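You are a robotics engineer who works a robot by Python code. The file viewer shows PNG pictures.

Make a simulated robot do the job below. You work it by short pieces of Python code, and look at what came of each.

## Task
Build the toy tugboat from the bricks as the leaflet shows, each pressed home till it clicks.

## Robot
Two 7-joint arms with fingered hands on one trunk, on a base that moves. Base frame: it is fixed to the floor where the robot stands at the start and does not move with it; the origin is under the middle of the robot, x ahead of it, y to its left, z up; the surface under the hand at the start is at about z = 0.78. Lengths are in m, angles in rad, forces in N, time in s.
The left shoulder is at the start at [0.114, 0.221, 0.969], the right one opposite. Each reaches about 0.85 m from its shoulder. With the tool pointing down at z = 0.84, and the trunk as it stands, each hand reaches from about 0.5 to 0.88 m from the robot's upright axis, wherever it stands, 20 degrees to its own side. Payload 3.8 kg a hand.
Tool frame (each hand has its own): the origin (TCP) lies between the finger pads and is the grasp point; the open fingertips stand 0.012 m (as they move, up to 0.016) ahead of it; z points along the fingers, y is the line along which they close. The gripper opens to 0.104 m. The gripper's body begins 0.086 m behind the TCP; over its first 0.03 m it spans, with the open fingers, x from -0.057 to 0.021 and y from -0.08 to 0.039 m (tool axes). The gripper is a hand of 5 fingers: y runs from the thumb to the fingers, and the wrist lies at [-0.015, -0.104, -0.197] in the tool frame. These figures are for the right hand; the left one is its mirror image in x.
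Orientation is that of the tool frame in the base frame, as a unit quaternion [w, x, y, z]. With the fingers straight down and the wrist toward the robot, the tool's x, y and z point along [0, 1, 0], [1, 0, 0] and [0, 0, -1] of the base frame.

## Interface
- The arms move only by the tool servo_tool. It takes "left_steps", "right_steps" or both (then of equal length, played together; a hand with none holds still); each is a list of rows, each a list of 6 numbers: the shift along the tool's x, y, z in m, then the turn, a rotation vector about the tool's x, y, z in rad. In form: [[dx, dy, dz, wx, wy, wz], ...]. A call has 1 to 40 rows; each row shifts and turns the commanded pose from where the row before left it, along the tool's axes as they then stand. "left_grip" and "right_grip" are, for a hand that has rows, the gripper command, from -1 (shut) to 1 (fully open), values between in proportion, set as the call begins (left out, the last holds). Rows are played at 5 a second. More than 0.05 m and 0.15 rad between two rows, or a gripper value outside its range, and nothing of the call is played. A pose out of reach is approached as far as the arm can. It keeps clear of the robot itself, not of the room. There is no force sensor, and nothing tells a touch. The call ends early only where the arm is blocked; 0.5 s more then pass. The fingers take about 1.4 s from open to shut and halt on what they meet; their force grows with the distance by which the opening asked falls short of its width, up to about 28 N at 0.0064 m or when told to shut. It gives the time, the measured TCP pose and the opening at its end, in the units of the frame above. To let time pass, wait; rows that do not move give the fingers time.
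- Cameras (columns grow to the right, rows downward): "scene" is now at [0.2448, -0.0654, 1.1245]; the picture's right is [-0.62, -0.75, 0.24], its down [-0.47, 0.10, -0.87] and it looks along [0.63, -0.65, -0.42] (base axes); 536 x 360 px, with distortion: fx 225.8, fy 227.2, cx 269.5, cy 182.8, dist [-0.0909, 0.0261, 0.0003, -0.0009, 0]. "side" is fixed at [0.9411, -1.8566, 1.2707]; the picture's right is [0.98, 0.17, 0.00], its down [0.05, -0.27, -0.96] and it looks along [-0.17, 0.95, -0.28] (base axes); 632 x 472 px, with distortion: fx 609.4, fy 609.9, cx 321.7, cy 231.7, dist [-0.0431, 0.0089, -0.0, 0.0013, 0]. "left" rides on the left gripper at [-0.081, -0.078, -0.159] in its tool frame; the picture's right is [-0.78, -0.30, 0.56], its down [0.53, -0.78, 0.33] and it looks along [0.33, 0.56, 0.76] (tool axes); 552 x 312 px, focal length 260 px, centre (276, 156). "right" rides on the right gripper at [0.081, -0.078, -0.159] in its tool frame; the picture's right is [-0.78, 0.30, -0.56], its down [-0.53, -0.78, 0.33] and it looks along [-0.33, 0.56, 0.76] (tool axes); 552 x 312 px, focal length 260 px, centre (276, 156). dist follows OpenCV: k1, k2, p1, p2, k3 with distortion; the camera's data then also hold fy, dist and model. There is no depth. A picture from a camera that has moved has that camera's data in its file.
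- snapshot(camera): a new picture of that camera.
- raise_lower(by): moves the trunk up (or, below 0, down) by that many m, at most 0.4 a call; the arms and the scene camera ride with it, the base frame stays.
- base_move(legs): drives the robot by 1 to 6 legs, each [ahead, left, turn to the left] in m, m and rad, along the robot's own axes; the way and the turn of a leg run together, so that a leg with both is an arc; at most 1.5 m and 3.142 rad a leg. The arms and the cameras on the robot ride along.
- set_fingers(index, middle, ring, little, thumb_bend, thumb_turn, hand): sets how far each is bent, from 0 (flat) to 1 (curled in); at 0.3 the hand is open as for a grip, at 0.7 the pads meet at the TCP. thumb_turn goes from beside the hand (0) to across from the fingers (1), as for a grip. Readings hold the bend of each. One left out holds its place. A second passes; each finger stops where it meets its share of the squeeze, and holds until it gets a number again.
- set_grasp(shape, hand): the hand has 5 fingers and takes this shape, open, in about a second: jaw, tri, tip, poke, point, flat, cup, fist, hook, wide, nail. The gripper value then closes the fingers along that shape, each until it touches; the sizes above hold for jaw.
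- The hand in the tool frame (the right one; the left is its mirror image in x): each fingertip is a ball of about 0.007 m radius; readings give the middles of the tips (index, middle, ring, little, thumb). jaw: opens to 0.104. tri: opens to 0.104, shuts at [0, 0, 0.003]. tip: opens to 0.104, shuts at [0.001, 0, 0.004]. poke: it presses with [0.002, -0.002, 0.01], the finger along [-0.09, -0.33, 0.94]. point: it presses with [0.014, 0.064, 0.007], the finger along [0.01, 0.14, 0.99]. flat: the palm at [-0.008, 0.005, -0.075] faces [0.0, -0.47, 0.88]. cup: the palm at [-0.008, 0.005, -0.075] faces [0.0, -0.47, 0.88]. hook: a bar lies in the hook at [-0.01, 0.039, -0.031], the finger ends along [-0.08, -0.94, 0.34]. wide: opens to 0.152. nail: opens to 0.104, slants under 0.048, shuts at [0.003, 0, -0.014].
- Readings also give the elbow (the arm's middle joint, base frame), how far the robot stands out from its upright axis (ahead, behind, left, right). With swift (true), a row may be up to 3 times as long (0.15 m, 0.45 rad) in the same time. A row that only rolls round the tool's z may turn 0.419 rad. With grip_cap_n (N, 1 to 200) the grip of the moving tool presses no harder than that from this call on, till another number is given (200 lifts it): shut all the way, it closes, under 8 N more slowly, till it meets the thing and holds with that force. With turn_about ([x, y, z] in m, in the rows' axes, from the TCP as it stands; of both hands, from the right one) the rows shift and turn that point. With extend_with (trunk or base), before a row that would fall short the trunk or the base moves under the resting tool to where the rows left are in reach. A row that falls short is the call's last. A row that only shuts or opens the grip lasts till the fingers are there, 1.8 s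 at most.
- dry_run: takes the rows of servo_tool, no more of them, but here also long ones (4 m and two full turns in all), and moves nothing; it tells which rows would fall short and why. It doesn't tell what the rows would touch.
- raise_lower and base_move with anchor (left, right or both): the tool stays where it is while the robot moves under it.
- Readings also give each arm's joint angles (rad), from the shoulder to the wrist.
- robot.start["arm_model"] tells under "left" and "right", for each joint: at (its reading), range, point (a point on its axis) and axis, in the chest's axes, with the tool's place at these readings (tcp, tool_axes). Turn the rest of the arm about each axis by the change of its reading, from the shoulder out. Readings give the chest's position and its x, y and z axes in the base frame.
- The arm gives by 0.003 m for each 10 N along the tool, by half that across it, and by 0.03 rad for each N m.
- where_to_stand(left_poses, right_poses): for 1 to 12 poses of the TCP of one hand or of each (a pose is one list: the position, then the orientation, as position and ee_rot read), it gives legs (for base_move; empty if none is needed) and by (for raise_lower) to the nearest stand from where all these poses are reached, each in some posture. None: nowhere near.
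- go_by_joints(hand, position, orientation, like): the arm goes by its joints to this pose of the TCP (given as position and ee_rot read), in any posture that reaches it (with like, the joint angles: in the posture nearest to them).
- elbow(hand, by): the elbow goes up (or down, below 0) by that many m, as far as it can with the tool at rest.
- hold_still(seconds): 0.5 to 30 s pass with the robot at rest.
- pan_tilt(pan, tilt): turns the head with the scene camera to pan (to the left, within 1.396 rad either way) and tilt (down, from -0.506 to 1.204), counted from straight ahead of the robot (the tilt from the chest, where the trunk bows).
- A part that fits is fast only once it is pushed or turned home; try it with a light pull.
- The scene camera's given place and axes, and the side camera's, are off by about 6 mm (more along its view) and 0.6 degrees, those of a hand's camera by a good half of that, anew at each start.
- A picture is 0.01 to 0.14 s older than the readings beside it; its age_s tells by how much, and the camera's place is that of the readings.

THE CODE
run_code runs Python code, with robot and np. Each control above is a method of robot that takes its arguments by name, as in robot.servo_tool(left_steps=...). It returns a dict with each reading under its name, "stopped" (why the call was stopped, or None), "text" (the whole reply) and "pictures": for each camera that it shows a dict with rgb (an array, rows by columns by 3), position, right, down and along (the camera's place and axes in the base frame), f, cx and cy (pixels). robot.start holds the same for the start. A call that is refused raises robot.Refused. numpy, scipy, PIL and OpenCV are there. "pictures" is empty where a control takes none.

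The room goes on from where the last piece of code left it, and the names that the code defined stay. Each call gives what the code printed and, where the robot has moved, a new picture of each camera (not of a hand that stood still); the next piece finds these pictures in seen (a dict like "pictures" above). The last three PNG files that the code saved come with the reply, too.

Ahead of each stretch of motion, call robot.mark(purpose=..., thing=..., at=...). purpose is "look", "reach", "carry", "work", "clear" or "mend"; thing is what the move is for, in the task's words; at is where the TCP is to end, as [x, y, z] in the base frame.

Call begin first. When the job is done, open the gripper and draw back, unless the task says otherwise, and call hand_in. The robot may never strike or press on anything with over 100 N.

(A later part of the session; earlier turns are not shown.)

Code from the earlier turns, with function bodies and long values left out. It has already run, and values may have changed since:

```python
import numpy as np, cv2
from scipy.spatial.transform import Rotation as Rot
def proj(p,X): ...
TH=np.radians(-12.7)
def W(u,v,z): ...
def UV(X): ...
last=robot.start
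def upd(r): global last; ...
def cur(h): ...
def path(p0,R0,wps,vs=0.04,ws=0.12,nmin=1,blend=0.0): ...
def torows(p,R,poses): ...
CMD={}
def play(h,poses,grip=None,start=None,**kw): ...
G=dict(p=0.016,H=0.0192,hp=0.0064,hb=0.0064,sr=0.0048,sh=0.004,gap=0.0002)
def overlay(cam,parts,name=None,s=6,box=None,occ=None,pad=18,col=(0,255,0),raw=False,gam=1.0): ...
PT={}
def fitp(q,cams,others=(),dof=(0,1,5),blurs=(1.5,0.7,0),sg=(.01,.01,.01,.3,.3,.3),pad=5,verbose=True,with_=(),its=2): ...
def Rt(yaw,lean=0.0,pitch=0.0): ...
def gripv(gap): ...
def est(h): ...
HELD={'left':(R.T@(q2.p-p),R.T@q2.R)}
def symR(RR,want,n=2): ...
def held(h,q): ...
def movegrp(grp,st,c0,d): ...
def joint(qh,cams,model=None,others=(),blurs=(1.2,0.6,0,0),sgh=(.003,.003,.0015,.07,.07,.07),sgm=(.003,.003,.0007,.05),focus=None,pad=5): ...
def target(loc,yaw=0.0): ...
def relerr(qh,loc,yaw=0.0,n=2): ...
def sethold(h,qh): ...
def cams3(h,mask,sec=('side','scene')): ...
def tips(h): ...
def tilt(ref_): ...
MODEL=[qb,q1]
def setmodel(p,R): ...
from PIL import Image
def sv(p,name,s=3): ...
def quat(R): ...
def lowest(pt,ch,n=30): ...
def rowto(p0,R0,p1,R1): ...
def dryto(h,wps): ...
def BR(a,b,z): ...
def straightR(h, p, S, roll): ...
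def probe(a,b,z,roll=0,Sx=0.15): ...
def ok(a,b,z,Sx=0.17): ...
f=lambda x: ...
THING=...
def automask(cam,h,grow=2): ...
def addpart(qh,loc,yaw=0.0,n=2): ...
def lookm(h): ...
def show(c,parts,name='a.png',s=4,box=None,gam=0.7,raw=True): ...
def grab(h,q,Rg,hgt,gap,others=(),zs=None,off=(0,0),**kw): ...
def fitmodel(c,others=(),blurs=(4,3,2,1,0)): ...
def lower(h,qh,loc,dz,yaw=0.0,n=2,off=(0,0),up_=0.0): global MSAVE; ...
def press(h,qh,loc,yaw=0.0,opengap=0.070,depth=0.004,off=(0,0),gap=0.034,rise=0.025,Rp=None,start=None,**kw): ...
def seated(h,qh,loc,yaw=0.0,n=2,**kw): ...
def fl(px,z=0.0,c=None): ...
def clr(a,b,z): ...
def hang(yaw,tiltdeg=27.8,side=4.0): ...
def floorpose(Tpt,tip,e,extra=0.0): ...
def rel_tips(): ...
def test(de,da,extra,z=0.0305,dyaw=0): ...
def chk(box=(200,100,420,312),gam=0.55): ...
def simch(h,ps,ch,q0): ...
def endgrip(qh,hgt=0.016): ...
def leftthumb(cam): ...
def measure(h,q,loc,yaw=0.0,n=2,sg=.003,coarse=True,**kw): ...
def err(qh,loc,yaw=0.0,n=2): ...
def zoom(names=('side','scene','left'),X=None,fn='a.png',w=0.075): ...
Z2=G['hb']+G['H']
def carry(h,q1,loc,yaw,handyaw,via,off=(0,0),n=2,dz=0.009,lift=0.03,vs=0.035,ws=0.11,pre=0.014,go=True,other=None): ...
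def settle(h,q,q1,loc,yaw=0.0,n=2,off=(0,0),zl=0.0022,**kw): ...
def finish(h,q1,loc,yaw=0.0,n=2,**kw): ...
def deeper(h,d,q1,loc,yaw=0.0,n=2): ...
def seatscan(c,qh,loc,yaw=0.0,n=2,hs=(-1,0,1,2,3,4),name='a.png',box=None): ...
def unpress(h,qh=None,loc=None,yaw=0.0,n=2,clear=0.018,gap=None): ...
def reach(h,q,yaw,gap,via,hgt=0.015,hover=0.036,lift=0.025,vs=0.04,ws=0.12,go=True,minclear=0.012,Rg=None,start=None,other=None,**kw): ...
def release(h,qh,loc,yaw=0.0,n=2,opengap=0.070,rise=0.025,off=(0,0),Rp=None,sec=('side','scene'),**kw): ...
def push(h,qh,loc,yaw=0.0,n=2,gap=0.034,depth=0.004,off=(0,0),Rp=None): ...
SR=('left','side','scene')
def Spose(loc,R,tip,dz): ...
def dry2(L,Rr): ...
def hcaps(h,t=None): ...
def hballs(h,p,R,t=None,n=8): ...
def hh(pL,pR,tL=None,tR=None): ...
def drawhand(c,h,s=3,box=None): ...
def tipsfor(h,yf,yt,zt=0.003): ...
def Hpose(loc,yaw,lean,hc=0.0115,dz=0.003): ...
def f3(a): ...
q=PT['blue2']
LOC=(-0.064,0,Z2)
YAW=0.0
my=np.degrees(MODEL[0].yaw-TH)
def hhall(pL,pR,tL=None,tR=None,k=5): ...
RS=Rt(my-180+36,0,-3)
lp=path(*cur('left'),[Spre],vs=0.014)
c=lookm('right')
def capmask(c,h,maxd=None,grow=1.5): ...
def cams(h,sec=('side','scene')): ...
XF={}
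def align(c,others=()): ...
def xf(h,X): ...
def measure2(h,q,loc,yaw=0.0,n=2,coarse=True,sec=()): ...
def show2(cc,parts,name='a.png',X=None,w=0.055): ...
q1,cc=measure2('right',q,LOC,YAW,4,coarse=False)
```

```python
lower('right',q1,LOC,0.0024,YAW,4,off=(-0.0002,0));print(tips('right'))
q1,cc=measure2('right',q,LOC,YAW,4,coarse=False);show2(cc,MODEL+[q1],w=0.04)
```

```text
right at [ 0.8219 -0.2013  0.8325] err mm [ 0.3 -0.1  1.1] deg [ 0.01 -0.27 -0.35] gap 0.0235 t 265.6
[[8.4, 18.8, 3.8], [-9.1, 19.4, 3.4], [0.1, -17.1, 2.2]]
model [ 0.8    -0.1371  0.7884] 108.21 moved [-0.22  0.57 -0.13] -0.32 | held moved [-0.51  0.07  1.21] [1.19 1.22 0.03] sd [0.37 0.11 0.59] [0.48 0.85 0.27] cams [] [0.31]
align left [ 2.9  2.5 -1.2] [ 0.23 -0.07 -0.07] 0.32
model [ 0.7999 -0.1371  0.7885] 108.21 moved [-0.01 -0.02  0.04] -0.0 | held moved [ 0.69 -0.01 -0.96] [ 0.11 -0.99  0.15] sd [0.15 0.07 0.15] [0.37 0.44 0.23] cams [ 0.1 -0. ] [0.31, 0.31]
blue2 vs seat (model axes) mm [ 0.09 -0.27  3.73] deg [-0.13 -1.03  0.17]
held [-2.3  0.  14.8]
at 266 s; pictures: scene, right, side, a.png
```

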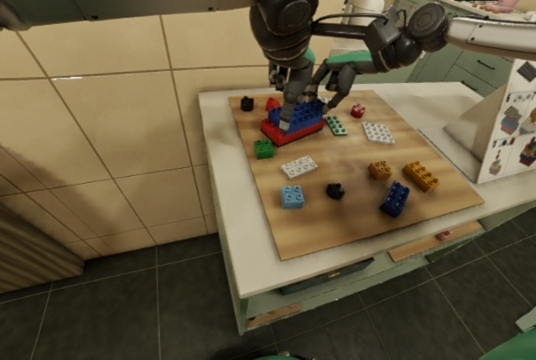

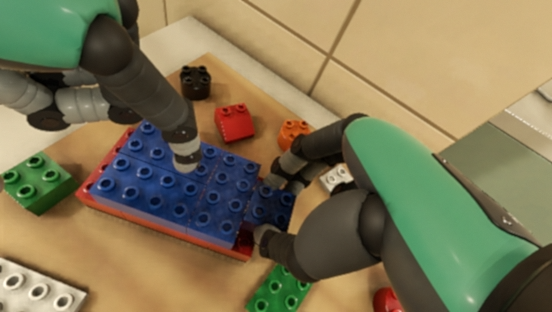

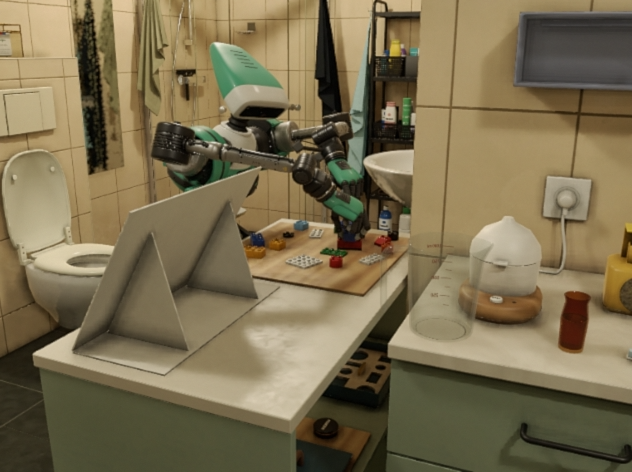

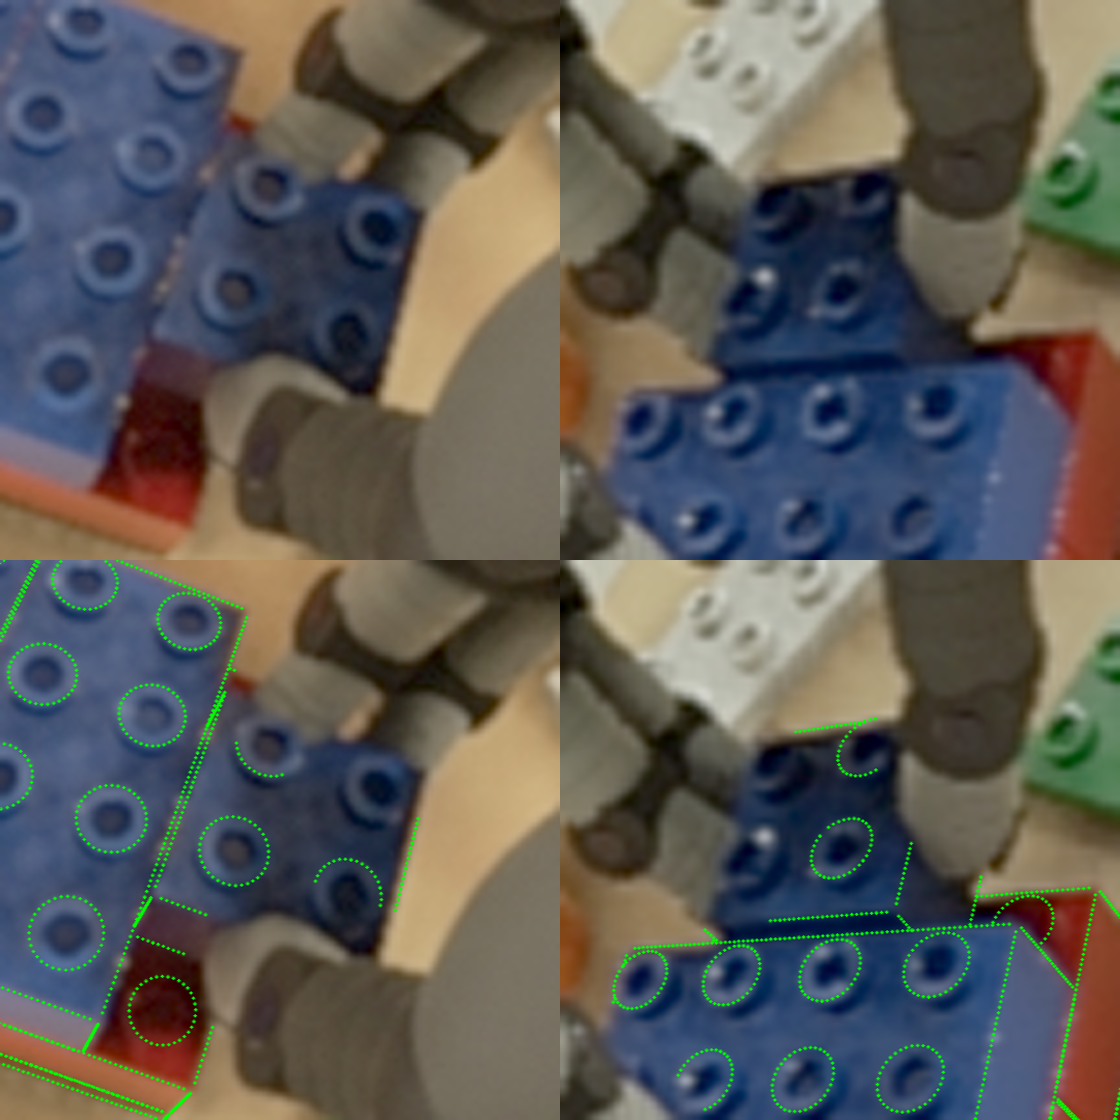

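```python
def Sat(h,loc,R,tip): return xf(h,MODEL[0].p+MODEL[0].R@np.array(loc))-R@np.array(tip),R
tS=np.array(last['left_fingertips']);TOP=Z2+G['H']
S1=Sat('left',(-0.0553,0,TOP+0.0037+0.0105+0.003),RS,tS[0]);st=est('left')
ps=path(*st,[(S1[0]+0.012*MODEL[0].R[:,0]+[0,0,0.006],RS),S1],vs=0.012)
Rr=est('right');Rr=(xf('left',Rr[0]),Rr[1]);print(len(ps),hhall(S1,Rr))
robot.mark(purpose='reach',thing=THING['blue2'],at=[float(x) for x in S1[0]-[0,0,0.003]])
play('left',ps,start=st)
q1,cc=measure2('right',q,LOC,YAW,4,coarse=False);show2(cc,MODEL+[q1],w=0.04)
def tiploc(h,i=0):
    p,R=est(h);X=p+R@np.array(last[h+'_fingertips'][i]);p0,p1,Rd=XF[h];X=p0+Rd.T@(X-p1);return np.round(MODEL[0].R.T@(X-MODEL[0].p)*1e3,1)
print('index in model',tiploc('left'),'top',TOP)
```

```text
7 ([(8.5, 0, 17), (9.9, 2, 19), (11.0, 0, 16), (11.0, 1, 19), (12.1, 0, 0)], [(36.5, 21, 21), (42.7, 22, 21)])
left at [ 0.788  -0.1537  0.8489] err mm [-0.2 -0.9 -1.6] deg [ 0.05 -0.19 -0.01] gap 0.0794 t 267.7
model [ 0.7997 -0.1371  0.7884] 107.89 moved [-0.22  0.02 -0.08] -0.32 | held moved [-1.1   0.26  1.83] [ 2.15 -0.34 -0.16] sd [0.4  0.14 0.55] [0.91 1.15 0.41] cams [] [0.29]
align left [ 3.1  3.  -1.3] [ 0.18 -0.46 -0.17] 0.29
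model [ 0.7997 -0.1371  0.7884] 107.89 moved [-0.    0.    0.01] -0.0 | held moved [ 0.54 -0.14 -1.87] [1.27 0.7  0.09] sd [0.17 0.06 0.19] [0.54 0.71 0.27] cams [-0.1 -0.1] [0.29, 0.28]
blue2 vs seat (model axes) mm [ 0.99 -0.19  3.85] deg [-0.82 -4.38  0.44]
held [-1.5 -0.4 15.1]
index in model [-56.   -1.5  60.8] top 0.04479999999999999
at 268 s; pictures: scene, left, side, a.png
```

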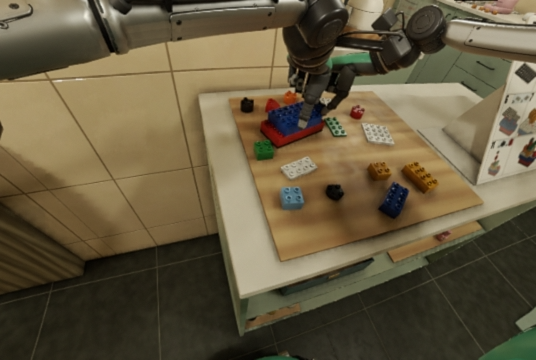

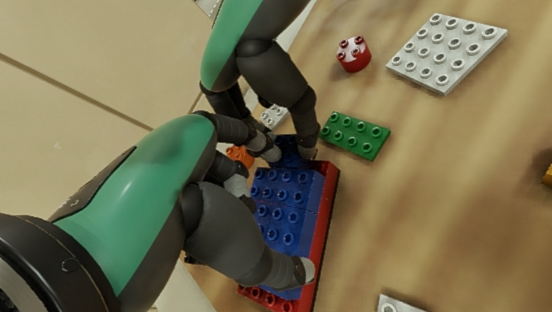

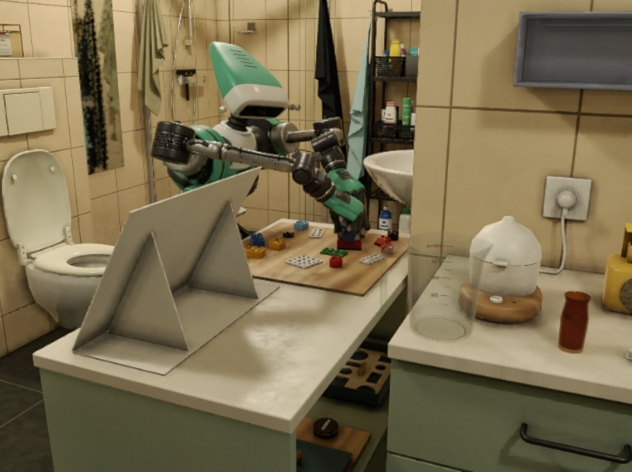

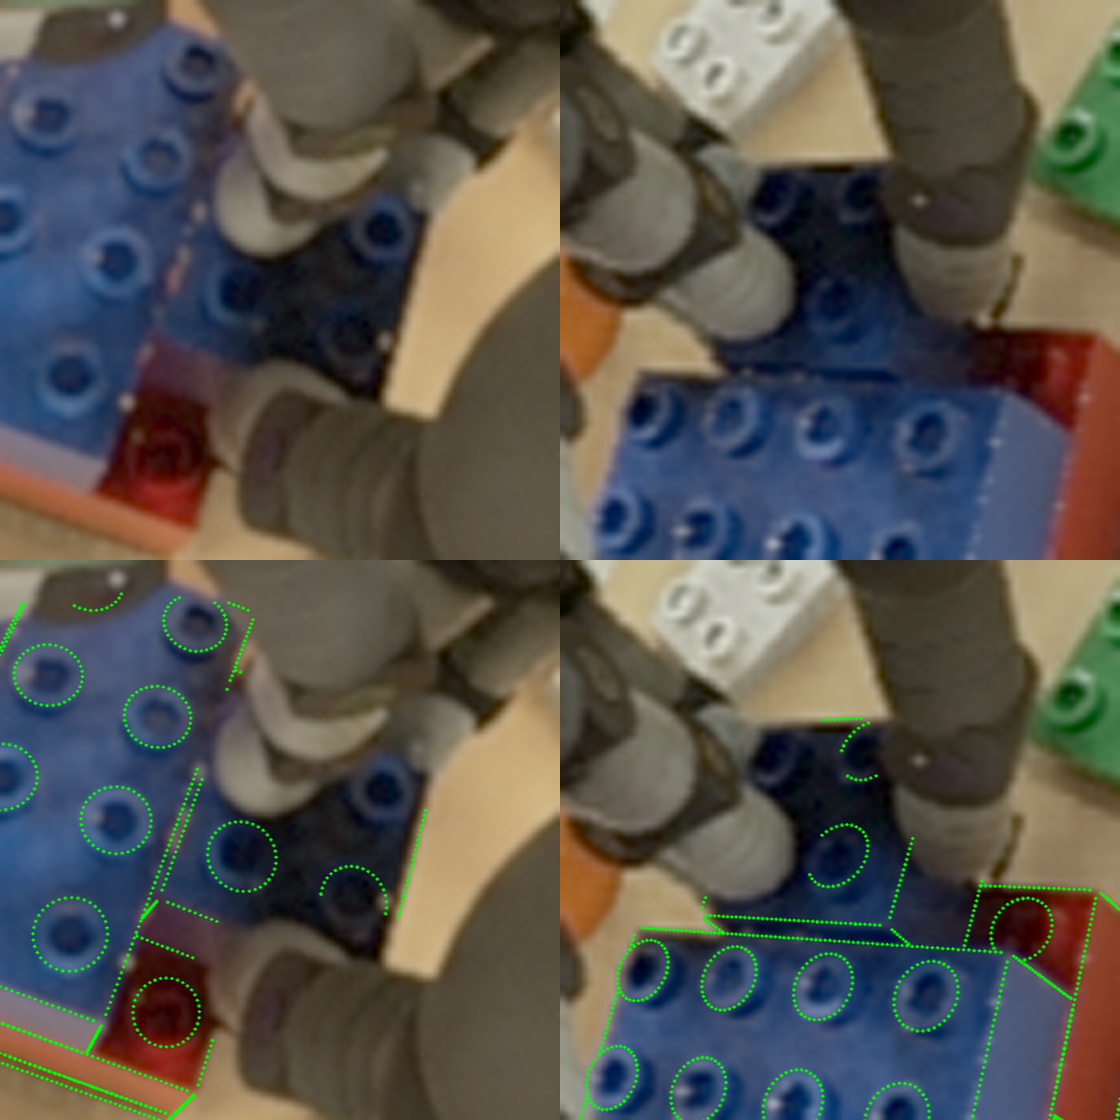

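```python
def press2(hS,hH,dS,dH,lat=(0,0)):
    pS,RS_=CMD[hS];pH,RH_=CMD[hH];o=MODEL[0].R@[lat[0],lat[1],0]
    d={hS:[(pS+o-[0,0,z],RS_) for z in dS],hH:[(pH-[0,0,z],RH_) for z in dH]}
    a={h+'_steps':torows(*CMD[h],d[h]) for h in d}
    r=upd(robot.servo_tool(**a))
    for h in d:
        CMD[h]=d[h][-1];p1,R1=est(h);print(h,UV(p1),'lag',np.round(MODEL[0].R.T@(p1-CMD[h][0])*1e3,1),'deg',np.round(np.degrees(UV(Rot.from_matrix(R1@CMD[h][1].T).as_rotvec())),2),tips(h),last[h+'_bend'])
    print('t',r['clock'])
robot.mark(purpose='work',thing=THING['blue2'],at=[float(x) for x in est('left')[0]-[0,0,0.0057]])
press2('left','right',np.array([0.3,2,4.5,7.5,10.5,13,13])*1e-3,np.array([0,0,0.6,1.6,2.5,3,3])*1e-3,lat=(0.0008,0.0012))
q1,cc=measure2('right',q,LOC,YAW,4,coarse=True);show2(cc,MODEL+[q1],w=0.04);print('index in model',tiploc('left'))
```

```text
left [ 0.7853 -0.1525  0.8423] lag [0.4 1.4 4.8] deg [-0.91 -1.12 -0.06] [[-9.8, 47.1, 3.9], [8.5, -12.1, -49.6], [-0.5, -47.2, 2.8]] [0.39, 0.95, 0.95, 0.96, 0.4, 0.99]
right [ 0.8207 -0.2003  0.8306] lag [1.2 0.6 2.1] deg [-0.26 -0.12 -0.42] [[8.6, 18.8, 4.0], [-9.3, 18.9, 3.8], [-0.8, -18.2, 2.6]] [0.61, 0.61, 1.0, 1.0, 0.62, 1.0]
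t 269.6
model [ 0.8003 -0.1368  0.7888] 107.76 moved [-0.14 -0.19  0.38] -0.06 | held moved [0.13 0.2  1.93] [ 2.4  -0.5   0.61] sd [0.47 0.1  0.4 ] [0.85 1.23 0.4 ] cams [] [0.25]
align left [ 0.3  3.  -3.1] [ 0.22 -0.34  0.01] 0.33
model [ 0.8003 -0.1368  0.7887] 107.77 moved [ 0.    0.03 -0.06] 0.01 | held moved [-0.76 -0.22 -0.89] [ 2.7   3.94 -0.78] sd [0.21 0.06 0.22] [0.59 0.79 0.3 ] cams [-0.3 -0. ] [0.25, 0.33]
blue2 vs seat (model axes) mm [2.3  1.12 2.74] deg [  0.71 -10.3    0.07]
held [-0.  -1.3 14.4]
index in model [-56.8  -0.4  56.5]
at 270 s; pictures: scene, left, side, a.png
```

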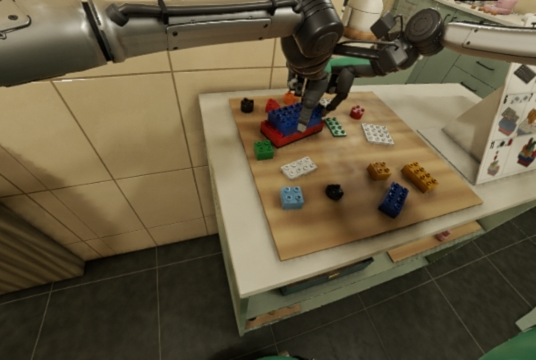

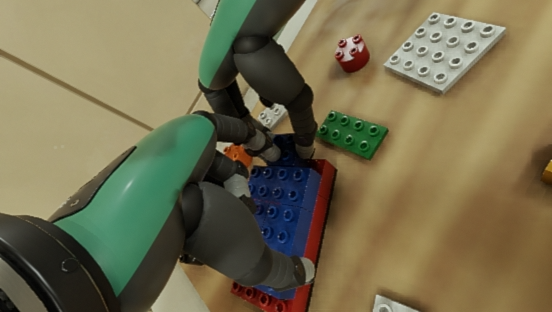

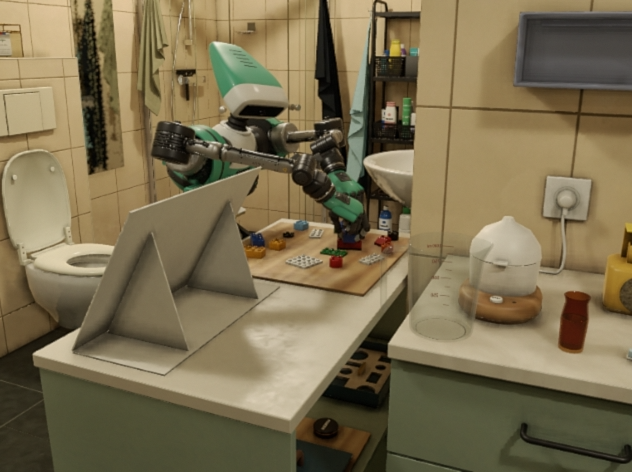

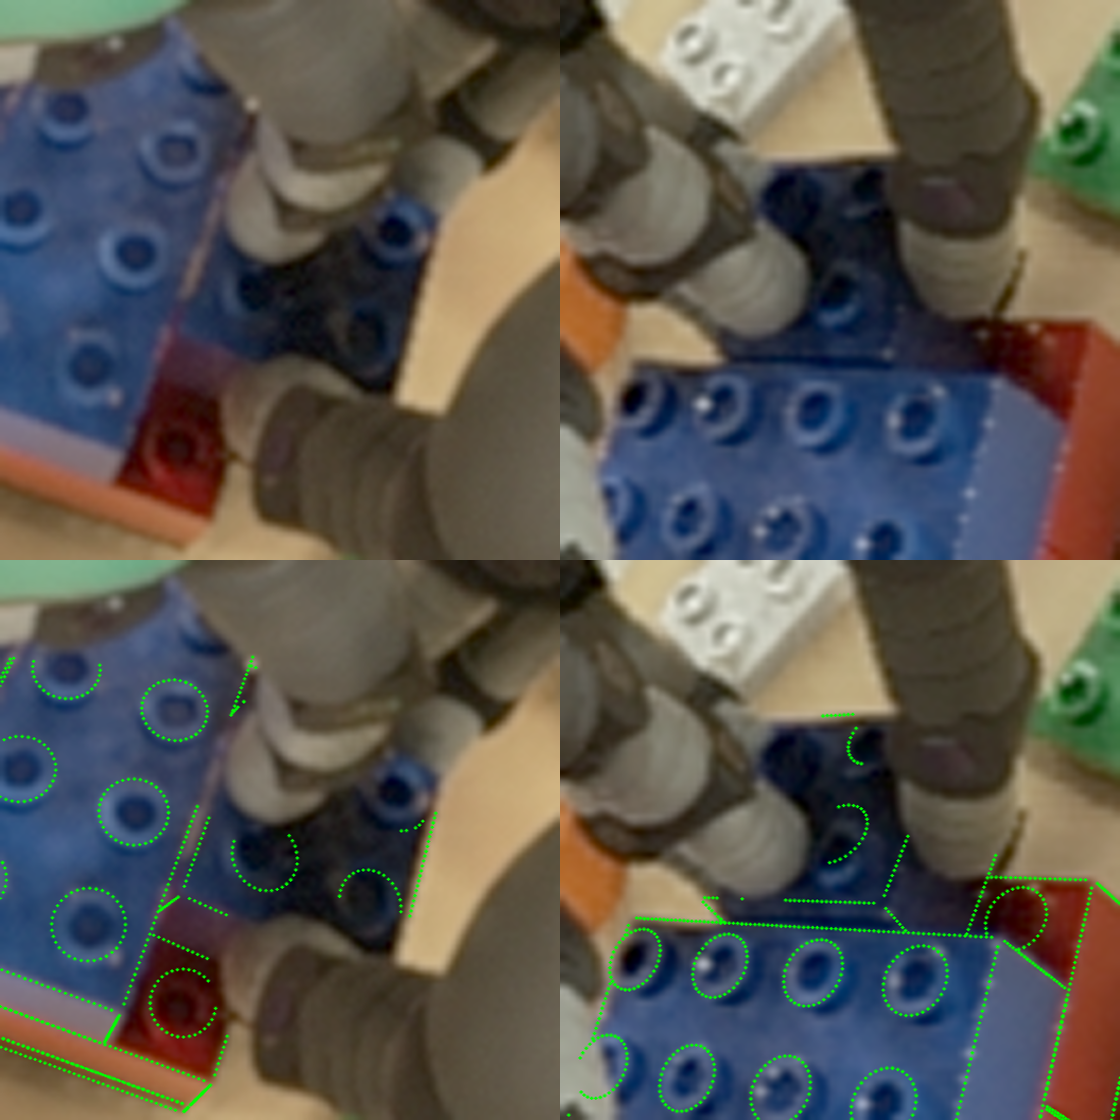

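```python
press2('left','right',np.array([1.5,3,4.2,4.2])*1e-3,np.array([0,0.2,0.4,0.4])*1e-3)
cc=cams('right',sec=('left',));fitp(MODEL[0],cc[0],with_=MODEL[1:],blurs=(2,1,0),dof=(0,1,2,5),sg=(.003,.003,.001,.1,.1,.05));cc[1]=align(cc[1])
qs=q1.copy();qs.p,TR=target(LOC);qs.R=symR(TR,q1.R,4);show2(cc,MODEL+[qs],w=0.04);print('index in model',tiploc('left'))
p,R=est('right');print('right TCP in model',np.round(MODEL[0].R.T@(p-MODEL[0].p)*1e3,1))
```

```text
left [ 0.7857 -0.1518  0.8425] lag [0.9 0.8 9.2] deg [-1.22 -1.6  -0.2 ] [[-9.8, 47.1, 3.9], [8.5, -12.1, -49.6], [-0.5, -47.2, 2.8]] [0.39, 0.95, 0.95, 0.96, 0.4, 0.99]
right [ 0.8202 -0.199   0.8299] lag [2.6 0.6 1.9] deg [-0.3  -0.1  -0.39] [[8.4, 19.9, 3.6], [-8.8, 21.0, 3.9], [-0.8, -18.2, 2.6]] [0.61, 0.61, 0.98, 0.99, 0.61, 1.0]
t 271.0
base uv [ 0.8004 -0.1361  0.7884] yaw 107.78 | moved mm [ 0.07  0.69 -0.31] deg [0.   0.   0.01] | sd [0.02 0.02 0.07 0.02] cost [0.26]
align left [ 1.5  2.7 -1.4] [ 0.32 -0.37 -0.02] 0.31
index in model [-56.3   0.3  55.9]
right TCP in model [-65.9   0.3  41.5]
at 271 s; pictures: scene, side, a.png
```

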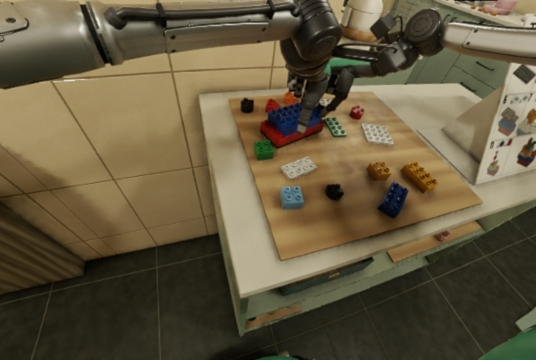

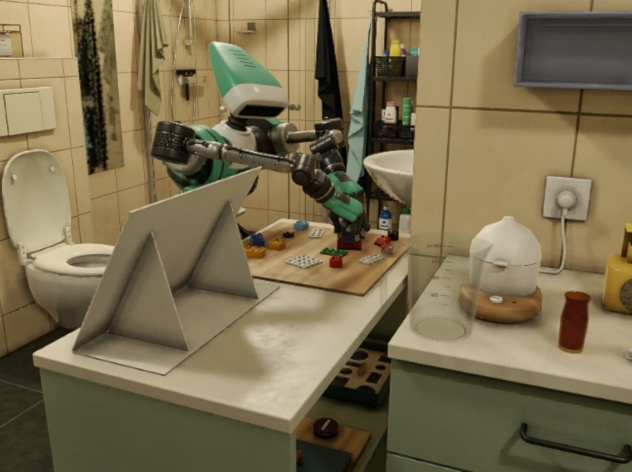

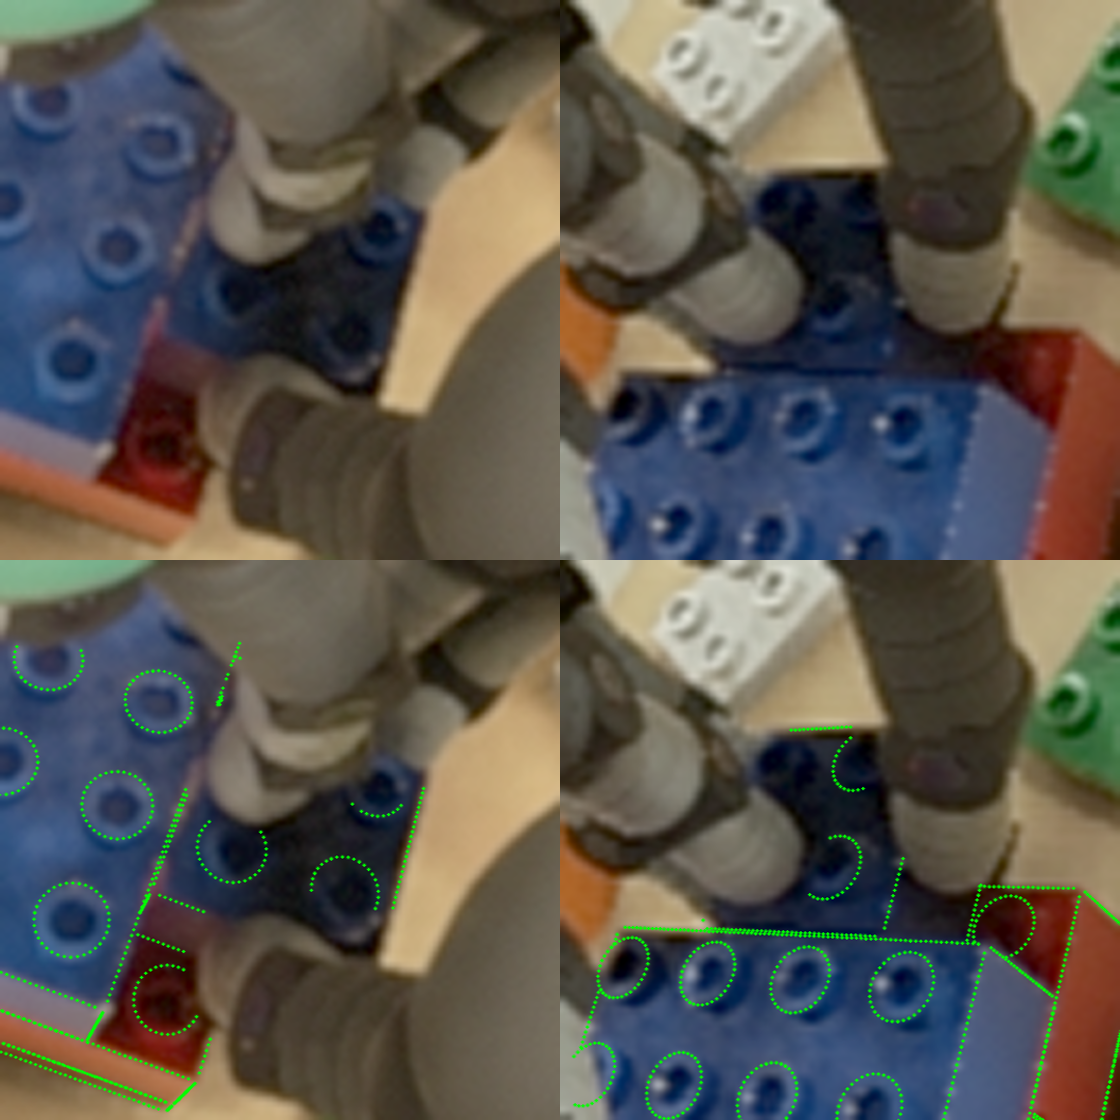

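```python
st=CMD['left'];p1=est('left')[0];bx=MODEL[0].R[:,0]
ps=[(st[0]+[0,0,0.006],RS),(st[0]+[0,0,0.013],RS)]+path(st[0]+[0,0,0.013],RS,[(st[0]+[0,0,0.026]+0.012*bx,RS),(st[0]+[0,0,0.038]+0.055*bx,RS)],vs=0.02)
robot.mark(purpose='clear',thing=THING['blue2'],at=[float(x) for x in ps[-1][0]])
play('left',ps,start=st)
q1=qs.copy();sethold('right',q1)
q1,cc=measure2('right',q,LOC,YAW,4,coarse=True);show2(cc,MODEL+[q1],w=0.04)
```

```text
left at [ 0.7691 -0.1007  0.8706] err mm [-0.9 -0.6 -0.7] deg [ 0.02 -0.35 -0.01] gap 0.0788 t 272.9
model [ 0.7992 -0.137   0.7884] 107.75 moved [-0.1  -0.12  0.02] -0.1 | held moved [-1.36 -0.99  0.47] [ 2.24  0.06 -0.  ] sd [0.38 0.12 0.42] [0.56 0.98 0.27] cams [] [0.33]
align left [ 3.6  2.2 -2.7] [ 0.36 -0.35  0.02] 0.37
model [ 0.7992 -0.137   0.7884] 107.75 moved [-0.   -0.01  0.01] 0.0 | held moved [-0.01 -0.19 -0.49] [-0.91  0.85 -0.1 ] sd [0.21 0.07 0.14] [0.39 0.64 0.23] cams [0.1 0. ] [0.33, 0.36]
blue2 vs seat (model axes) mm [ 0.06  0.32 -0.05] deg [ 0.47 -1.54 -0.09]
held [-2.9 -0.9 15. ]
at 273 s; pictures: scene, left, side, a.png
```

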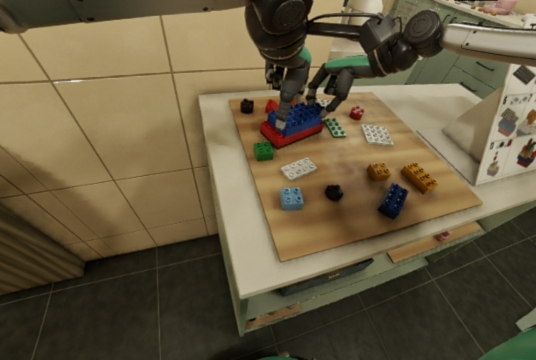

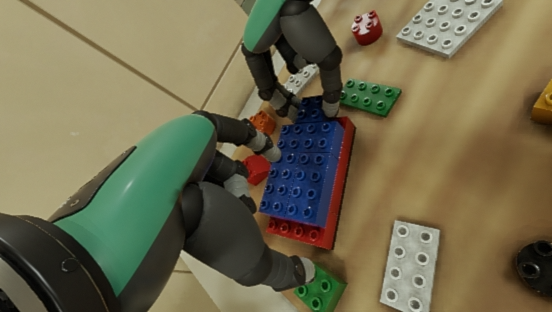

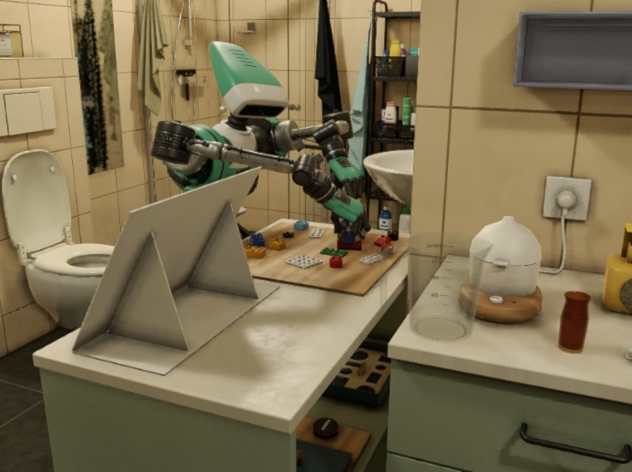

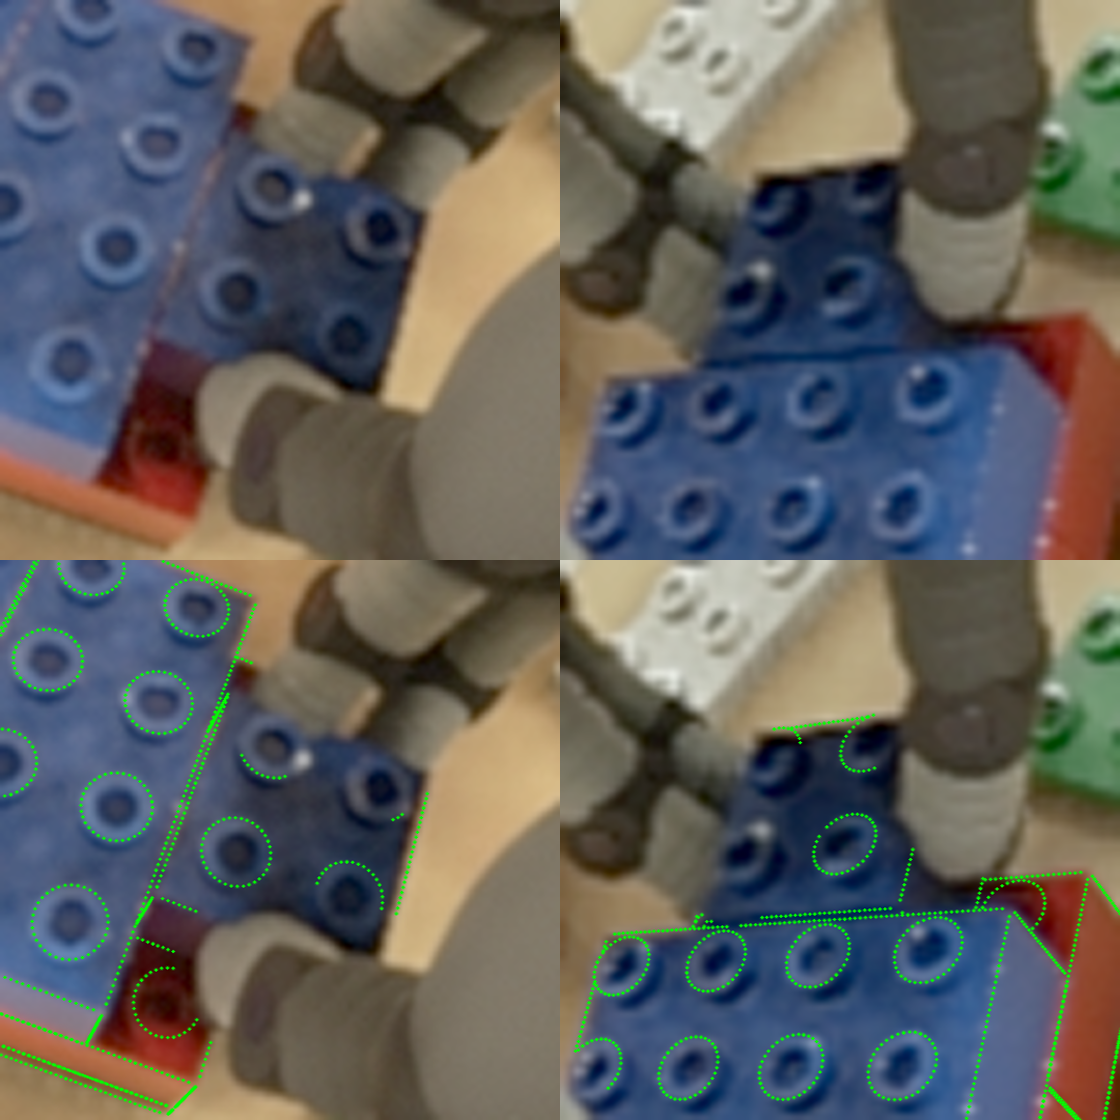

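```python
st=CMD['right'];robot.mark(purpose='work',thing=THING['blue2'],at=[float(x) for x in st[0]+[0,0,0.006]])
KEEP=(MODEL[0].p.copy(),MODEL[0].R.copy())
play('right',[(st[0]+[0,0,z],st[1]) for z in (0.002,0.0045,0.006)],start=st)
def pullcheck(h,qh,loc,yaw=0.0,n=2):
    oh='left' if h=='right' else 'right';keep=(MODEL[0].p.copy(),MODEL[0].R.copy());cc=cams(h,sec=(oh,))
    qq=qh.copy();qq.p,TR=target(loc,yaw);qq.R=symR(TR,qh.R,n)
    p0,p1,Rd=XF[oh];c2=dict(cc[1]);c2['position']=p0+Rd.T@(np.array(c2['position'])-p1)
    for k in ('right','down','along'): c2[k]=Rd.T@np.array(cc[1][k])
    cc[1]=c2
    fitp(MODEL[0],cc,with_=MODEL[1:]+[qq],dof=range(6),sg=(.003,.003,.004,.06,.06,.03),blurs=(3,2,1,0),its=3)
    show2(cc,MODEL+[qq],w=0.045);setmodel(*keep)
pullcheck('right',q1,LOC,YAW,4)
```

```text
right at [ 0.8226 -0.2     0.8353] err mm [1.  1.2 1.3] deg [-0.09 -0.21 -0.33] gap 0.0224 t 274.1
base uv [ 0.8019 -0.1387  0.7916] yaw 108.06 | moved mm [ 2.69 -1.68  3.16] deg [-1.69 -1.25  0.32] | sd [0.02 0.02 0.03 0.03 0.03 0.02] cost [0.28, 0.56]
at 274 s; pictures: scene, right, side, a.png
```

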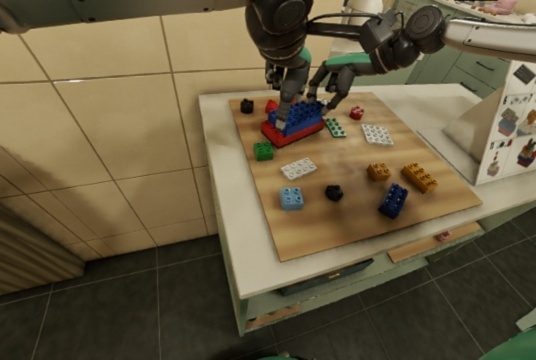

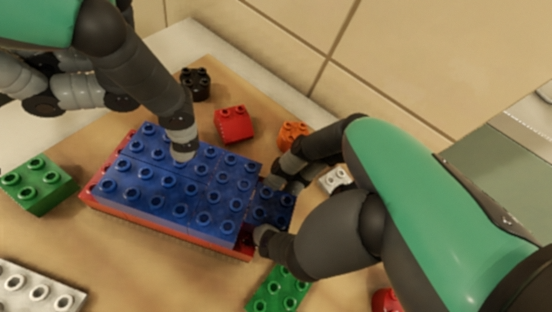

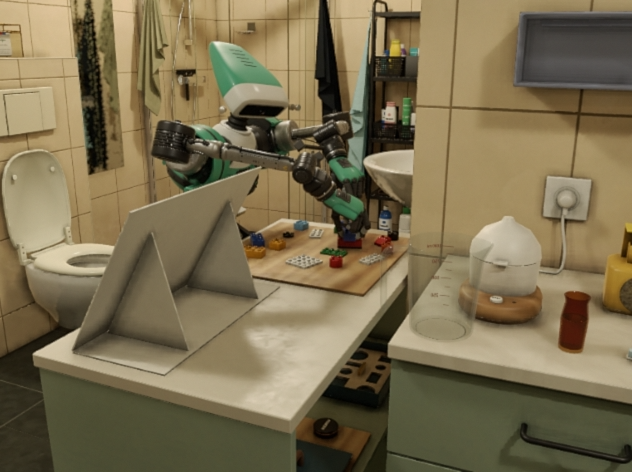

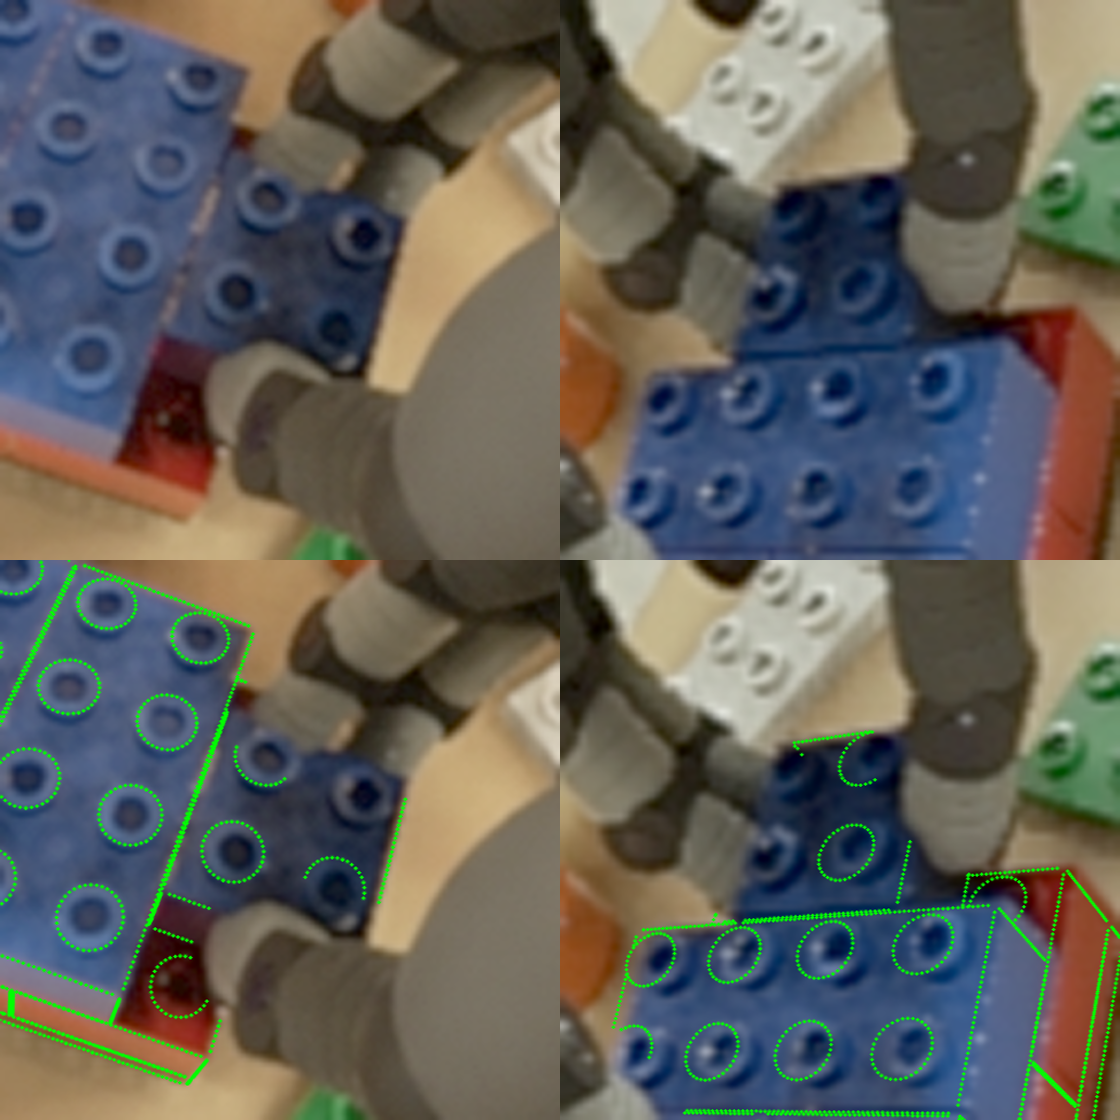

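```python
st=CMD['right'];robot.mark(purpose='clear',thing=THING['blue2'],at=[float(x) for x in st[0]+[0,0,0.03]])
play('right',[(st[0]-[0,0,z],st[1]) for z in (0.003,0.0055,0.006)],start=st)
st=CMD['right'];play('right',[st,st,st,(st[0]+[0,0,0.004],st[1]),(st[0]+[0,0,0.016],st[1]),(st[0]+[0,0,0.028],st[1])],gripv(0.078),start=st)
addpart(q1,LOC,YAW,4);cc=cams('right',sec=('left',));fitmodel(cc[0]);cc[1]=align(cc[1]);show2(cc,MODEL,w=0.06)
my=np.degrees(MODEL[0].yaw-TH)
```

```text
right at [ 0.822  -0.2002  0.8305] err mm [0.4 1.1 2.5] deg [ 0.01 -0.27 -0.35] gap 0.0233 t 275.2
right at [ 0.8221 -0.1997  0.8572] err mm [0.5 1.5 1.2] deg [ 0.01 -0.27 -0.35] gap 0.0791 t 278.1
base uv [ 0.8013 -0.1372  0.787 ] yaw 108.04 | moved mm [ 2.15 -0.21  0.  ] deg [0.   0.   0.29] | sd [0.01 0.01 0.02] cost [0.44]
align left [ 1.5  1.  -0.9] [ 0.43 -0.22 -0.07] 0.34
at 278 s; pictures: scene, right, side, a.png
```

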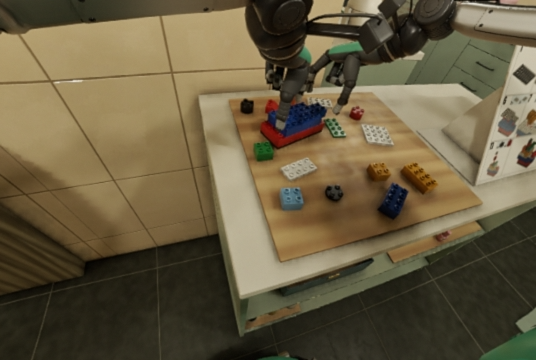

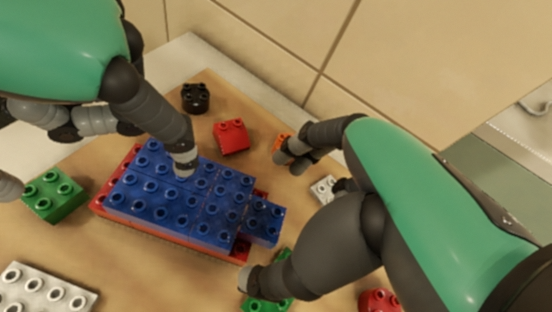

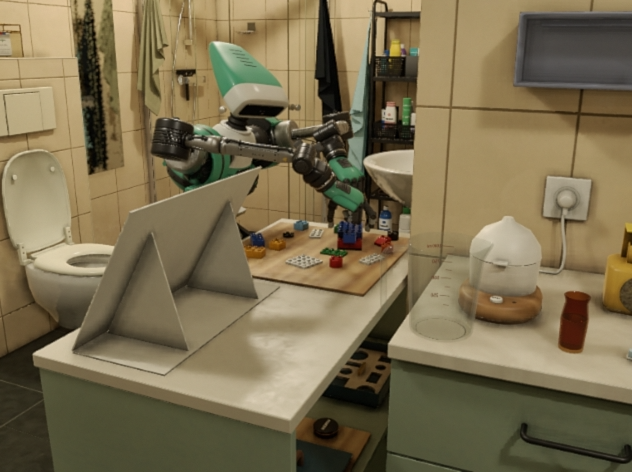

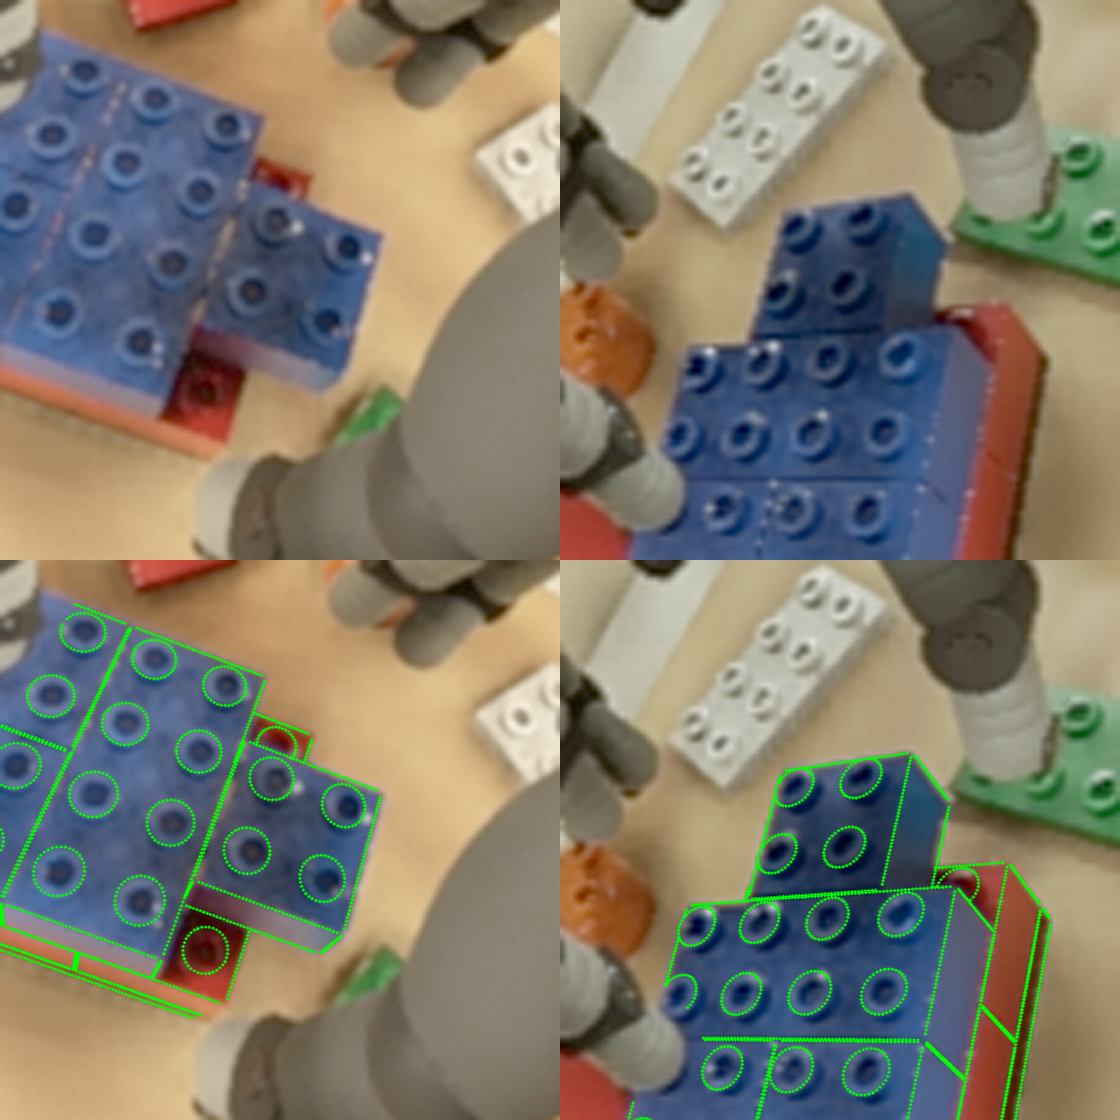

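```python
q=PT['blueB'];yb=(np.degrees(q.yaw-TH)+90)%180-90;print(yb);Rg=Rt(yb,-20)
RS=Rt(my-36,0,-3);bx=MODEL[0].R[:,0];tS=np.array(last['right_fingertips'])
Sp=Spose((0.056,0,Z2),RS,tS[0],G['H']+0.003+0.0105);Spre=(Sp[0]-0.065*bx+[0,0,0.025],RS)
rp=path(*cur('right'),[(cur('right')[0]+[0,0,0.012],Rt(my-75,12)),Spre],vs=0.02,ws=0.1)
via=[(W(0.67,-0.14,0.875),Rt(-48,-12))]
reach('left',q,yb,0.078,via,hgt=0.0163,Rg=Rg,lift=0,go=False,other=('right',rp))
pg=q.p+[0,0,0.0163];lp=path(*est('left'),via+[(pg+[0,0,0.048],Rg),(pg+[0,0,0.036],Rg)])
print(len(lp),len(rp),[float(hh(lp[min(i,len(lp)-1)],rp[min(i,len(rp)-1)])[0]) for i in range(max(len(lp),len(rp)))])
tH=tipsfor('left',0.0345,-0.0345);t2=tS.copy();t2[1]=[-0.0085,-0.012,-0.05]
print(hhall(Hpose((0.064,0,Z2),my-90,-20),Sp,tH,t2))
```

```text
-54.689074409488434
rows 9 ikerr 0.0 clear [0.221 0.175] elbow [0.585 0.215 0.98 ] minz 0.98 [ 1.95 -0.24 -1.56  1.41  1.34 -0.89  0.9 ]
other clear [0.13  0.143] [ 0.454 -0.365  1.06 ] [-0.61  2.11  0.97  1.4   2.49 -1.19 -1.11]
9 12 [54.5, 48.6, 55.8, 73.6, 78.7, 81.5, 89.3, 95.1, 98.0, 95.4, 93.2, 92.1]
([(12.1, 3, 2), (13.5, 19, 2), (14.8, 3, 1), (15.5, 2, 2), (17.0, 2, 1)], [(35.3, 21, 21), (41.3, 21, 22)])
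at 278 s; pictures: scene, side
```

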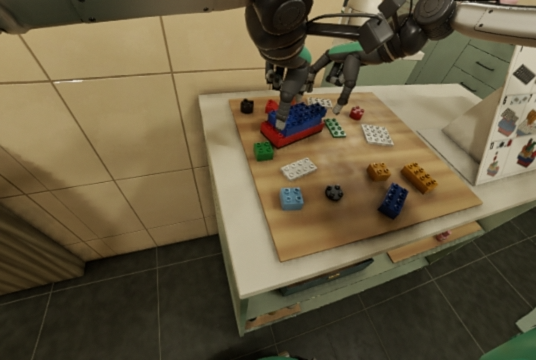

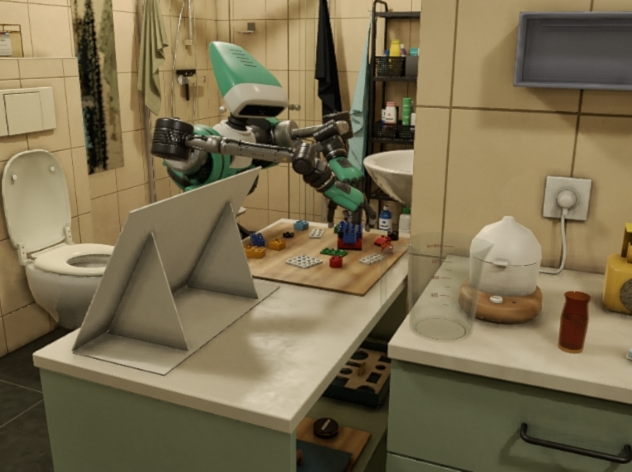

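```python
c=reach('left',q,yb,0.078,via,hgt=0.0163,Rg=Rg,lift=0,vs=0.03,other=('right',rp));CMD['right']=rp[-1]
print(np.round(np.array(last['left_fingertips'])*1e3,1).tolist())
```

```text
rows 11 ikerr 0.0002 clear [0.221 0.175] elbow [0.585 0.215 0.98 ] minz 0.98 [ 1.95 -0.24 -1.56  1.41  1.34 -0.89  0.9 ]
other clear [0.13  0.143] [ 0.454 -0.365  1.06 ] [-0.61  2.11  0.97  1.4   2.49 -1.19 -1.11]
left [ 0.5818 -0.2443  0.8397] t 281.0 elbow [0.5856 0.2195 1.0113] tri [0.4, 0.4, 0.95, 0.96, 0.4, 0.99]
blueB uv [ 0.5814 -0.246   0.787 ] yaw -54.73 | moved mm [1.03 0.39 0.  ] deg [ 0.    0.   -0.04] | sd [0.02 0.02 0.06] cost [0.21]
[[-9.0, 45.7, 4.3], [8.3, 45.9, 3.6], [24.5, -7.0, -54.8], [35.7, -8.0, -61.9], [-0.5, -47.2, 2.8]]
at 281 s; pictures: scene, right, left, side, a.png
```

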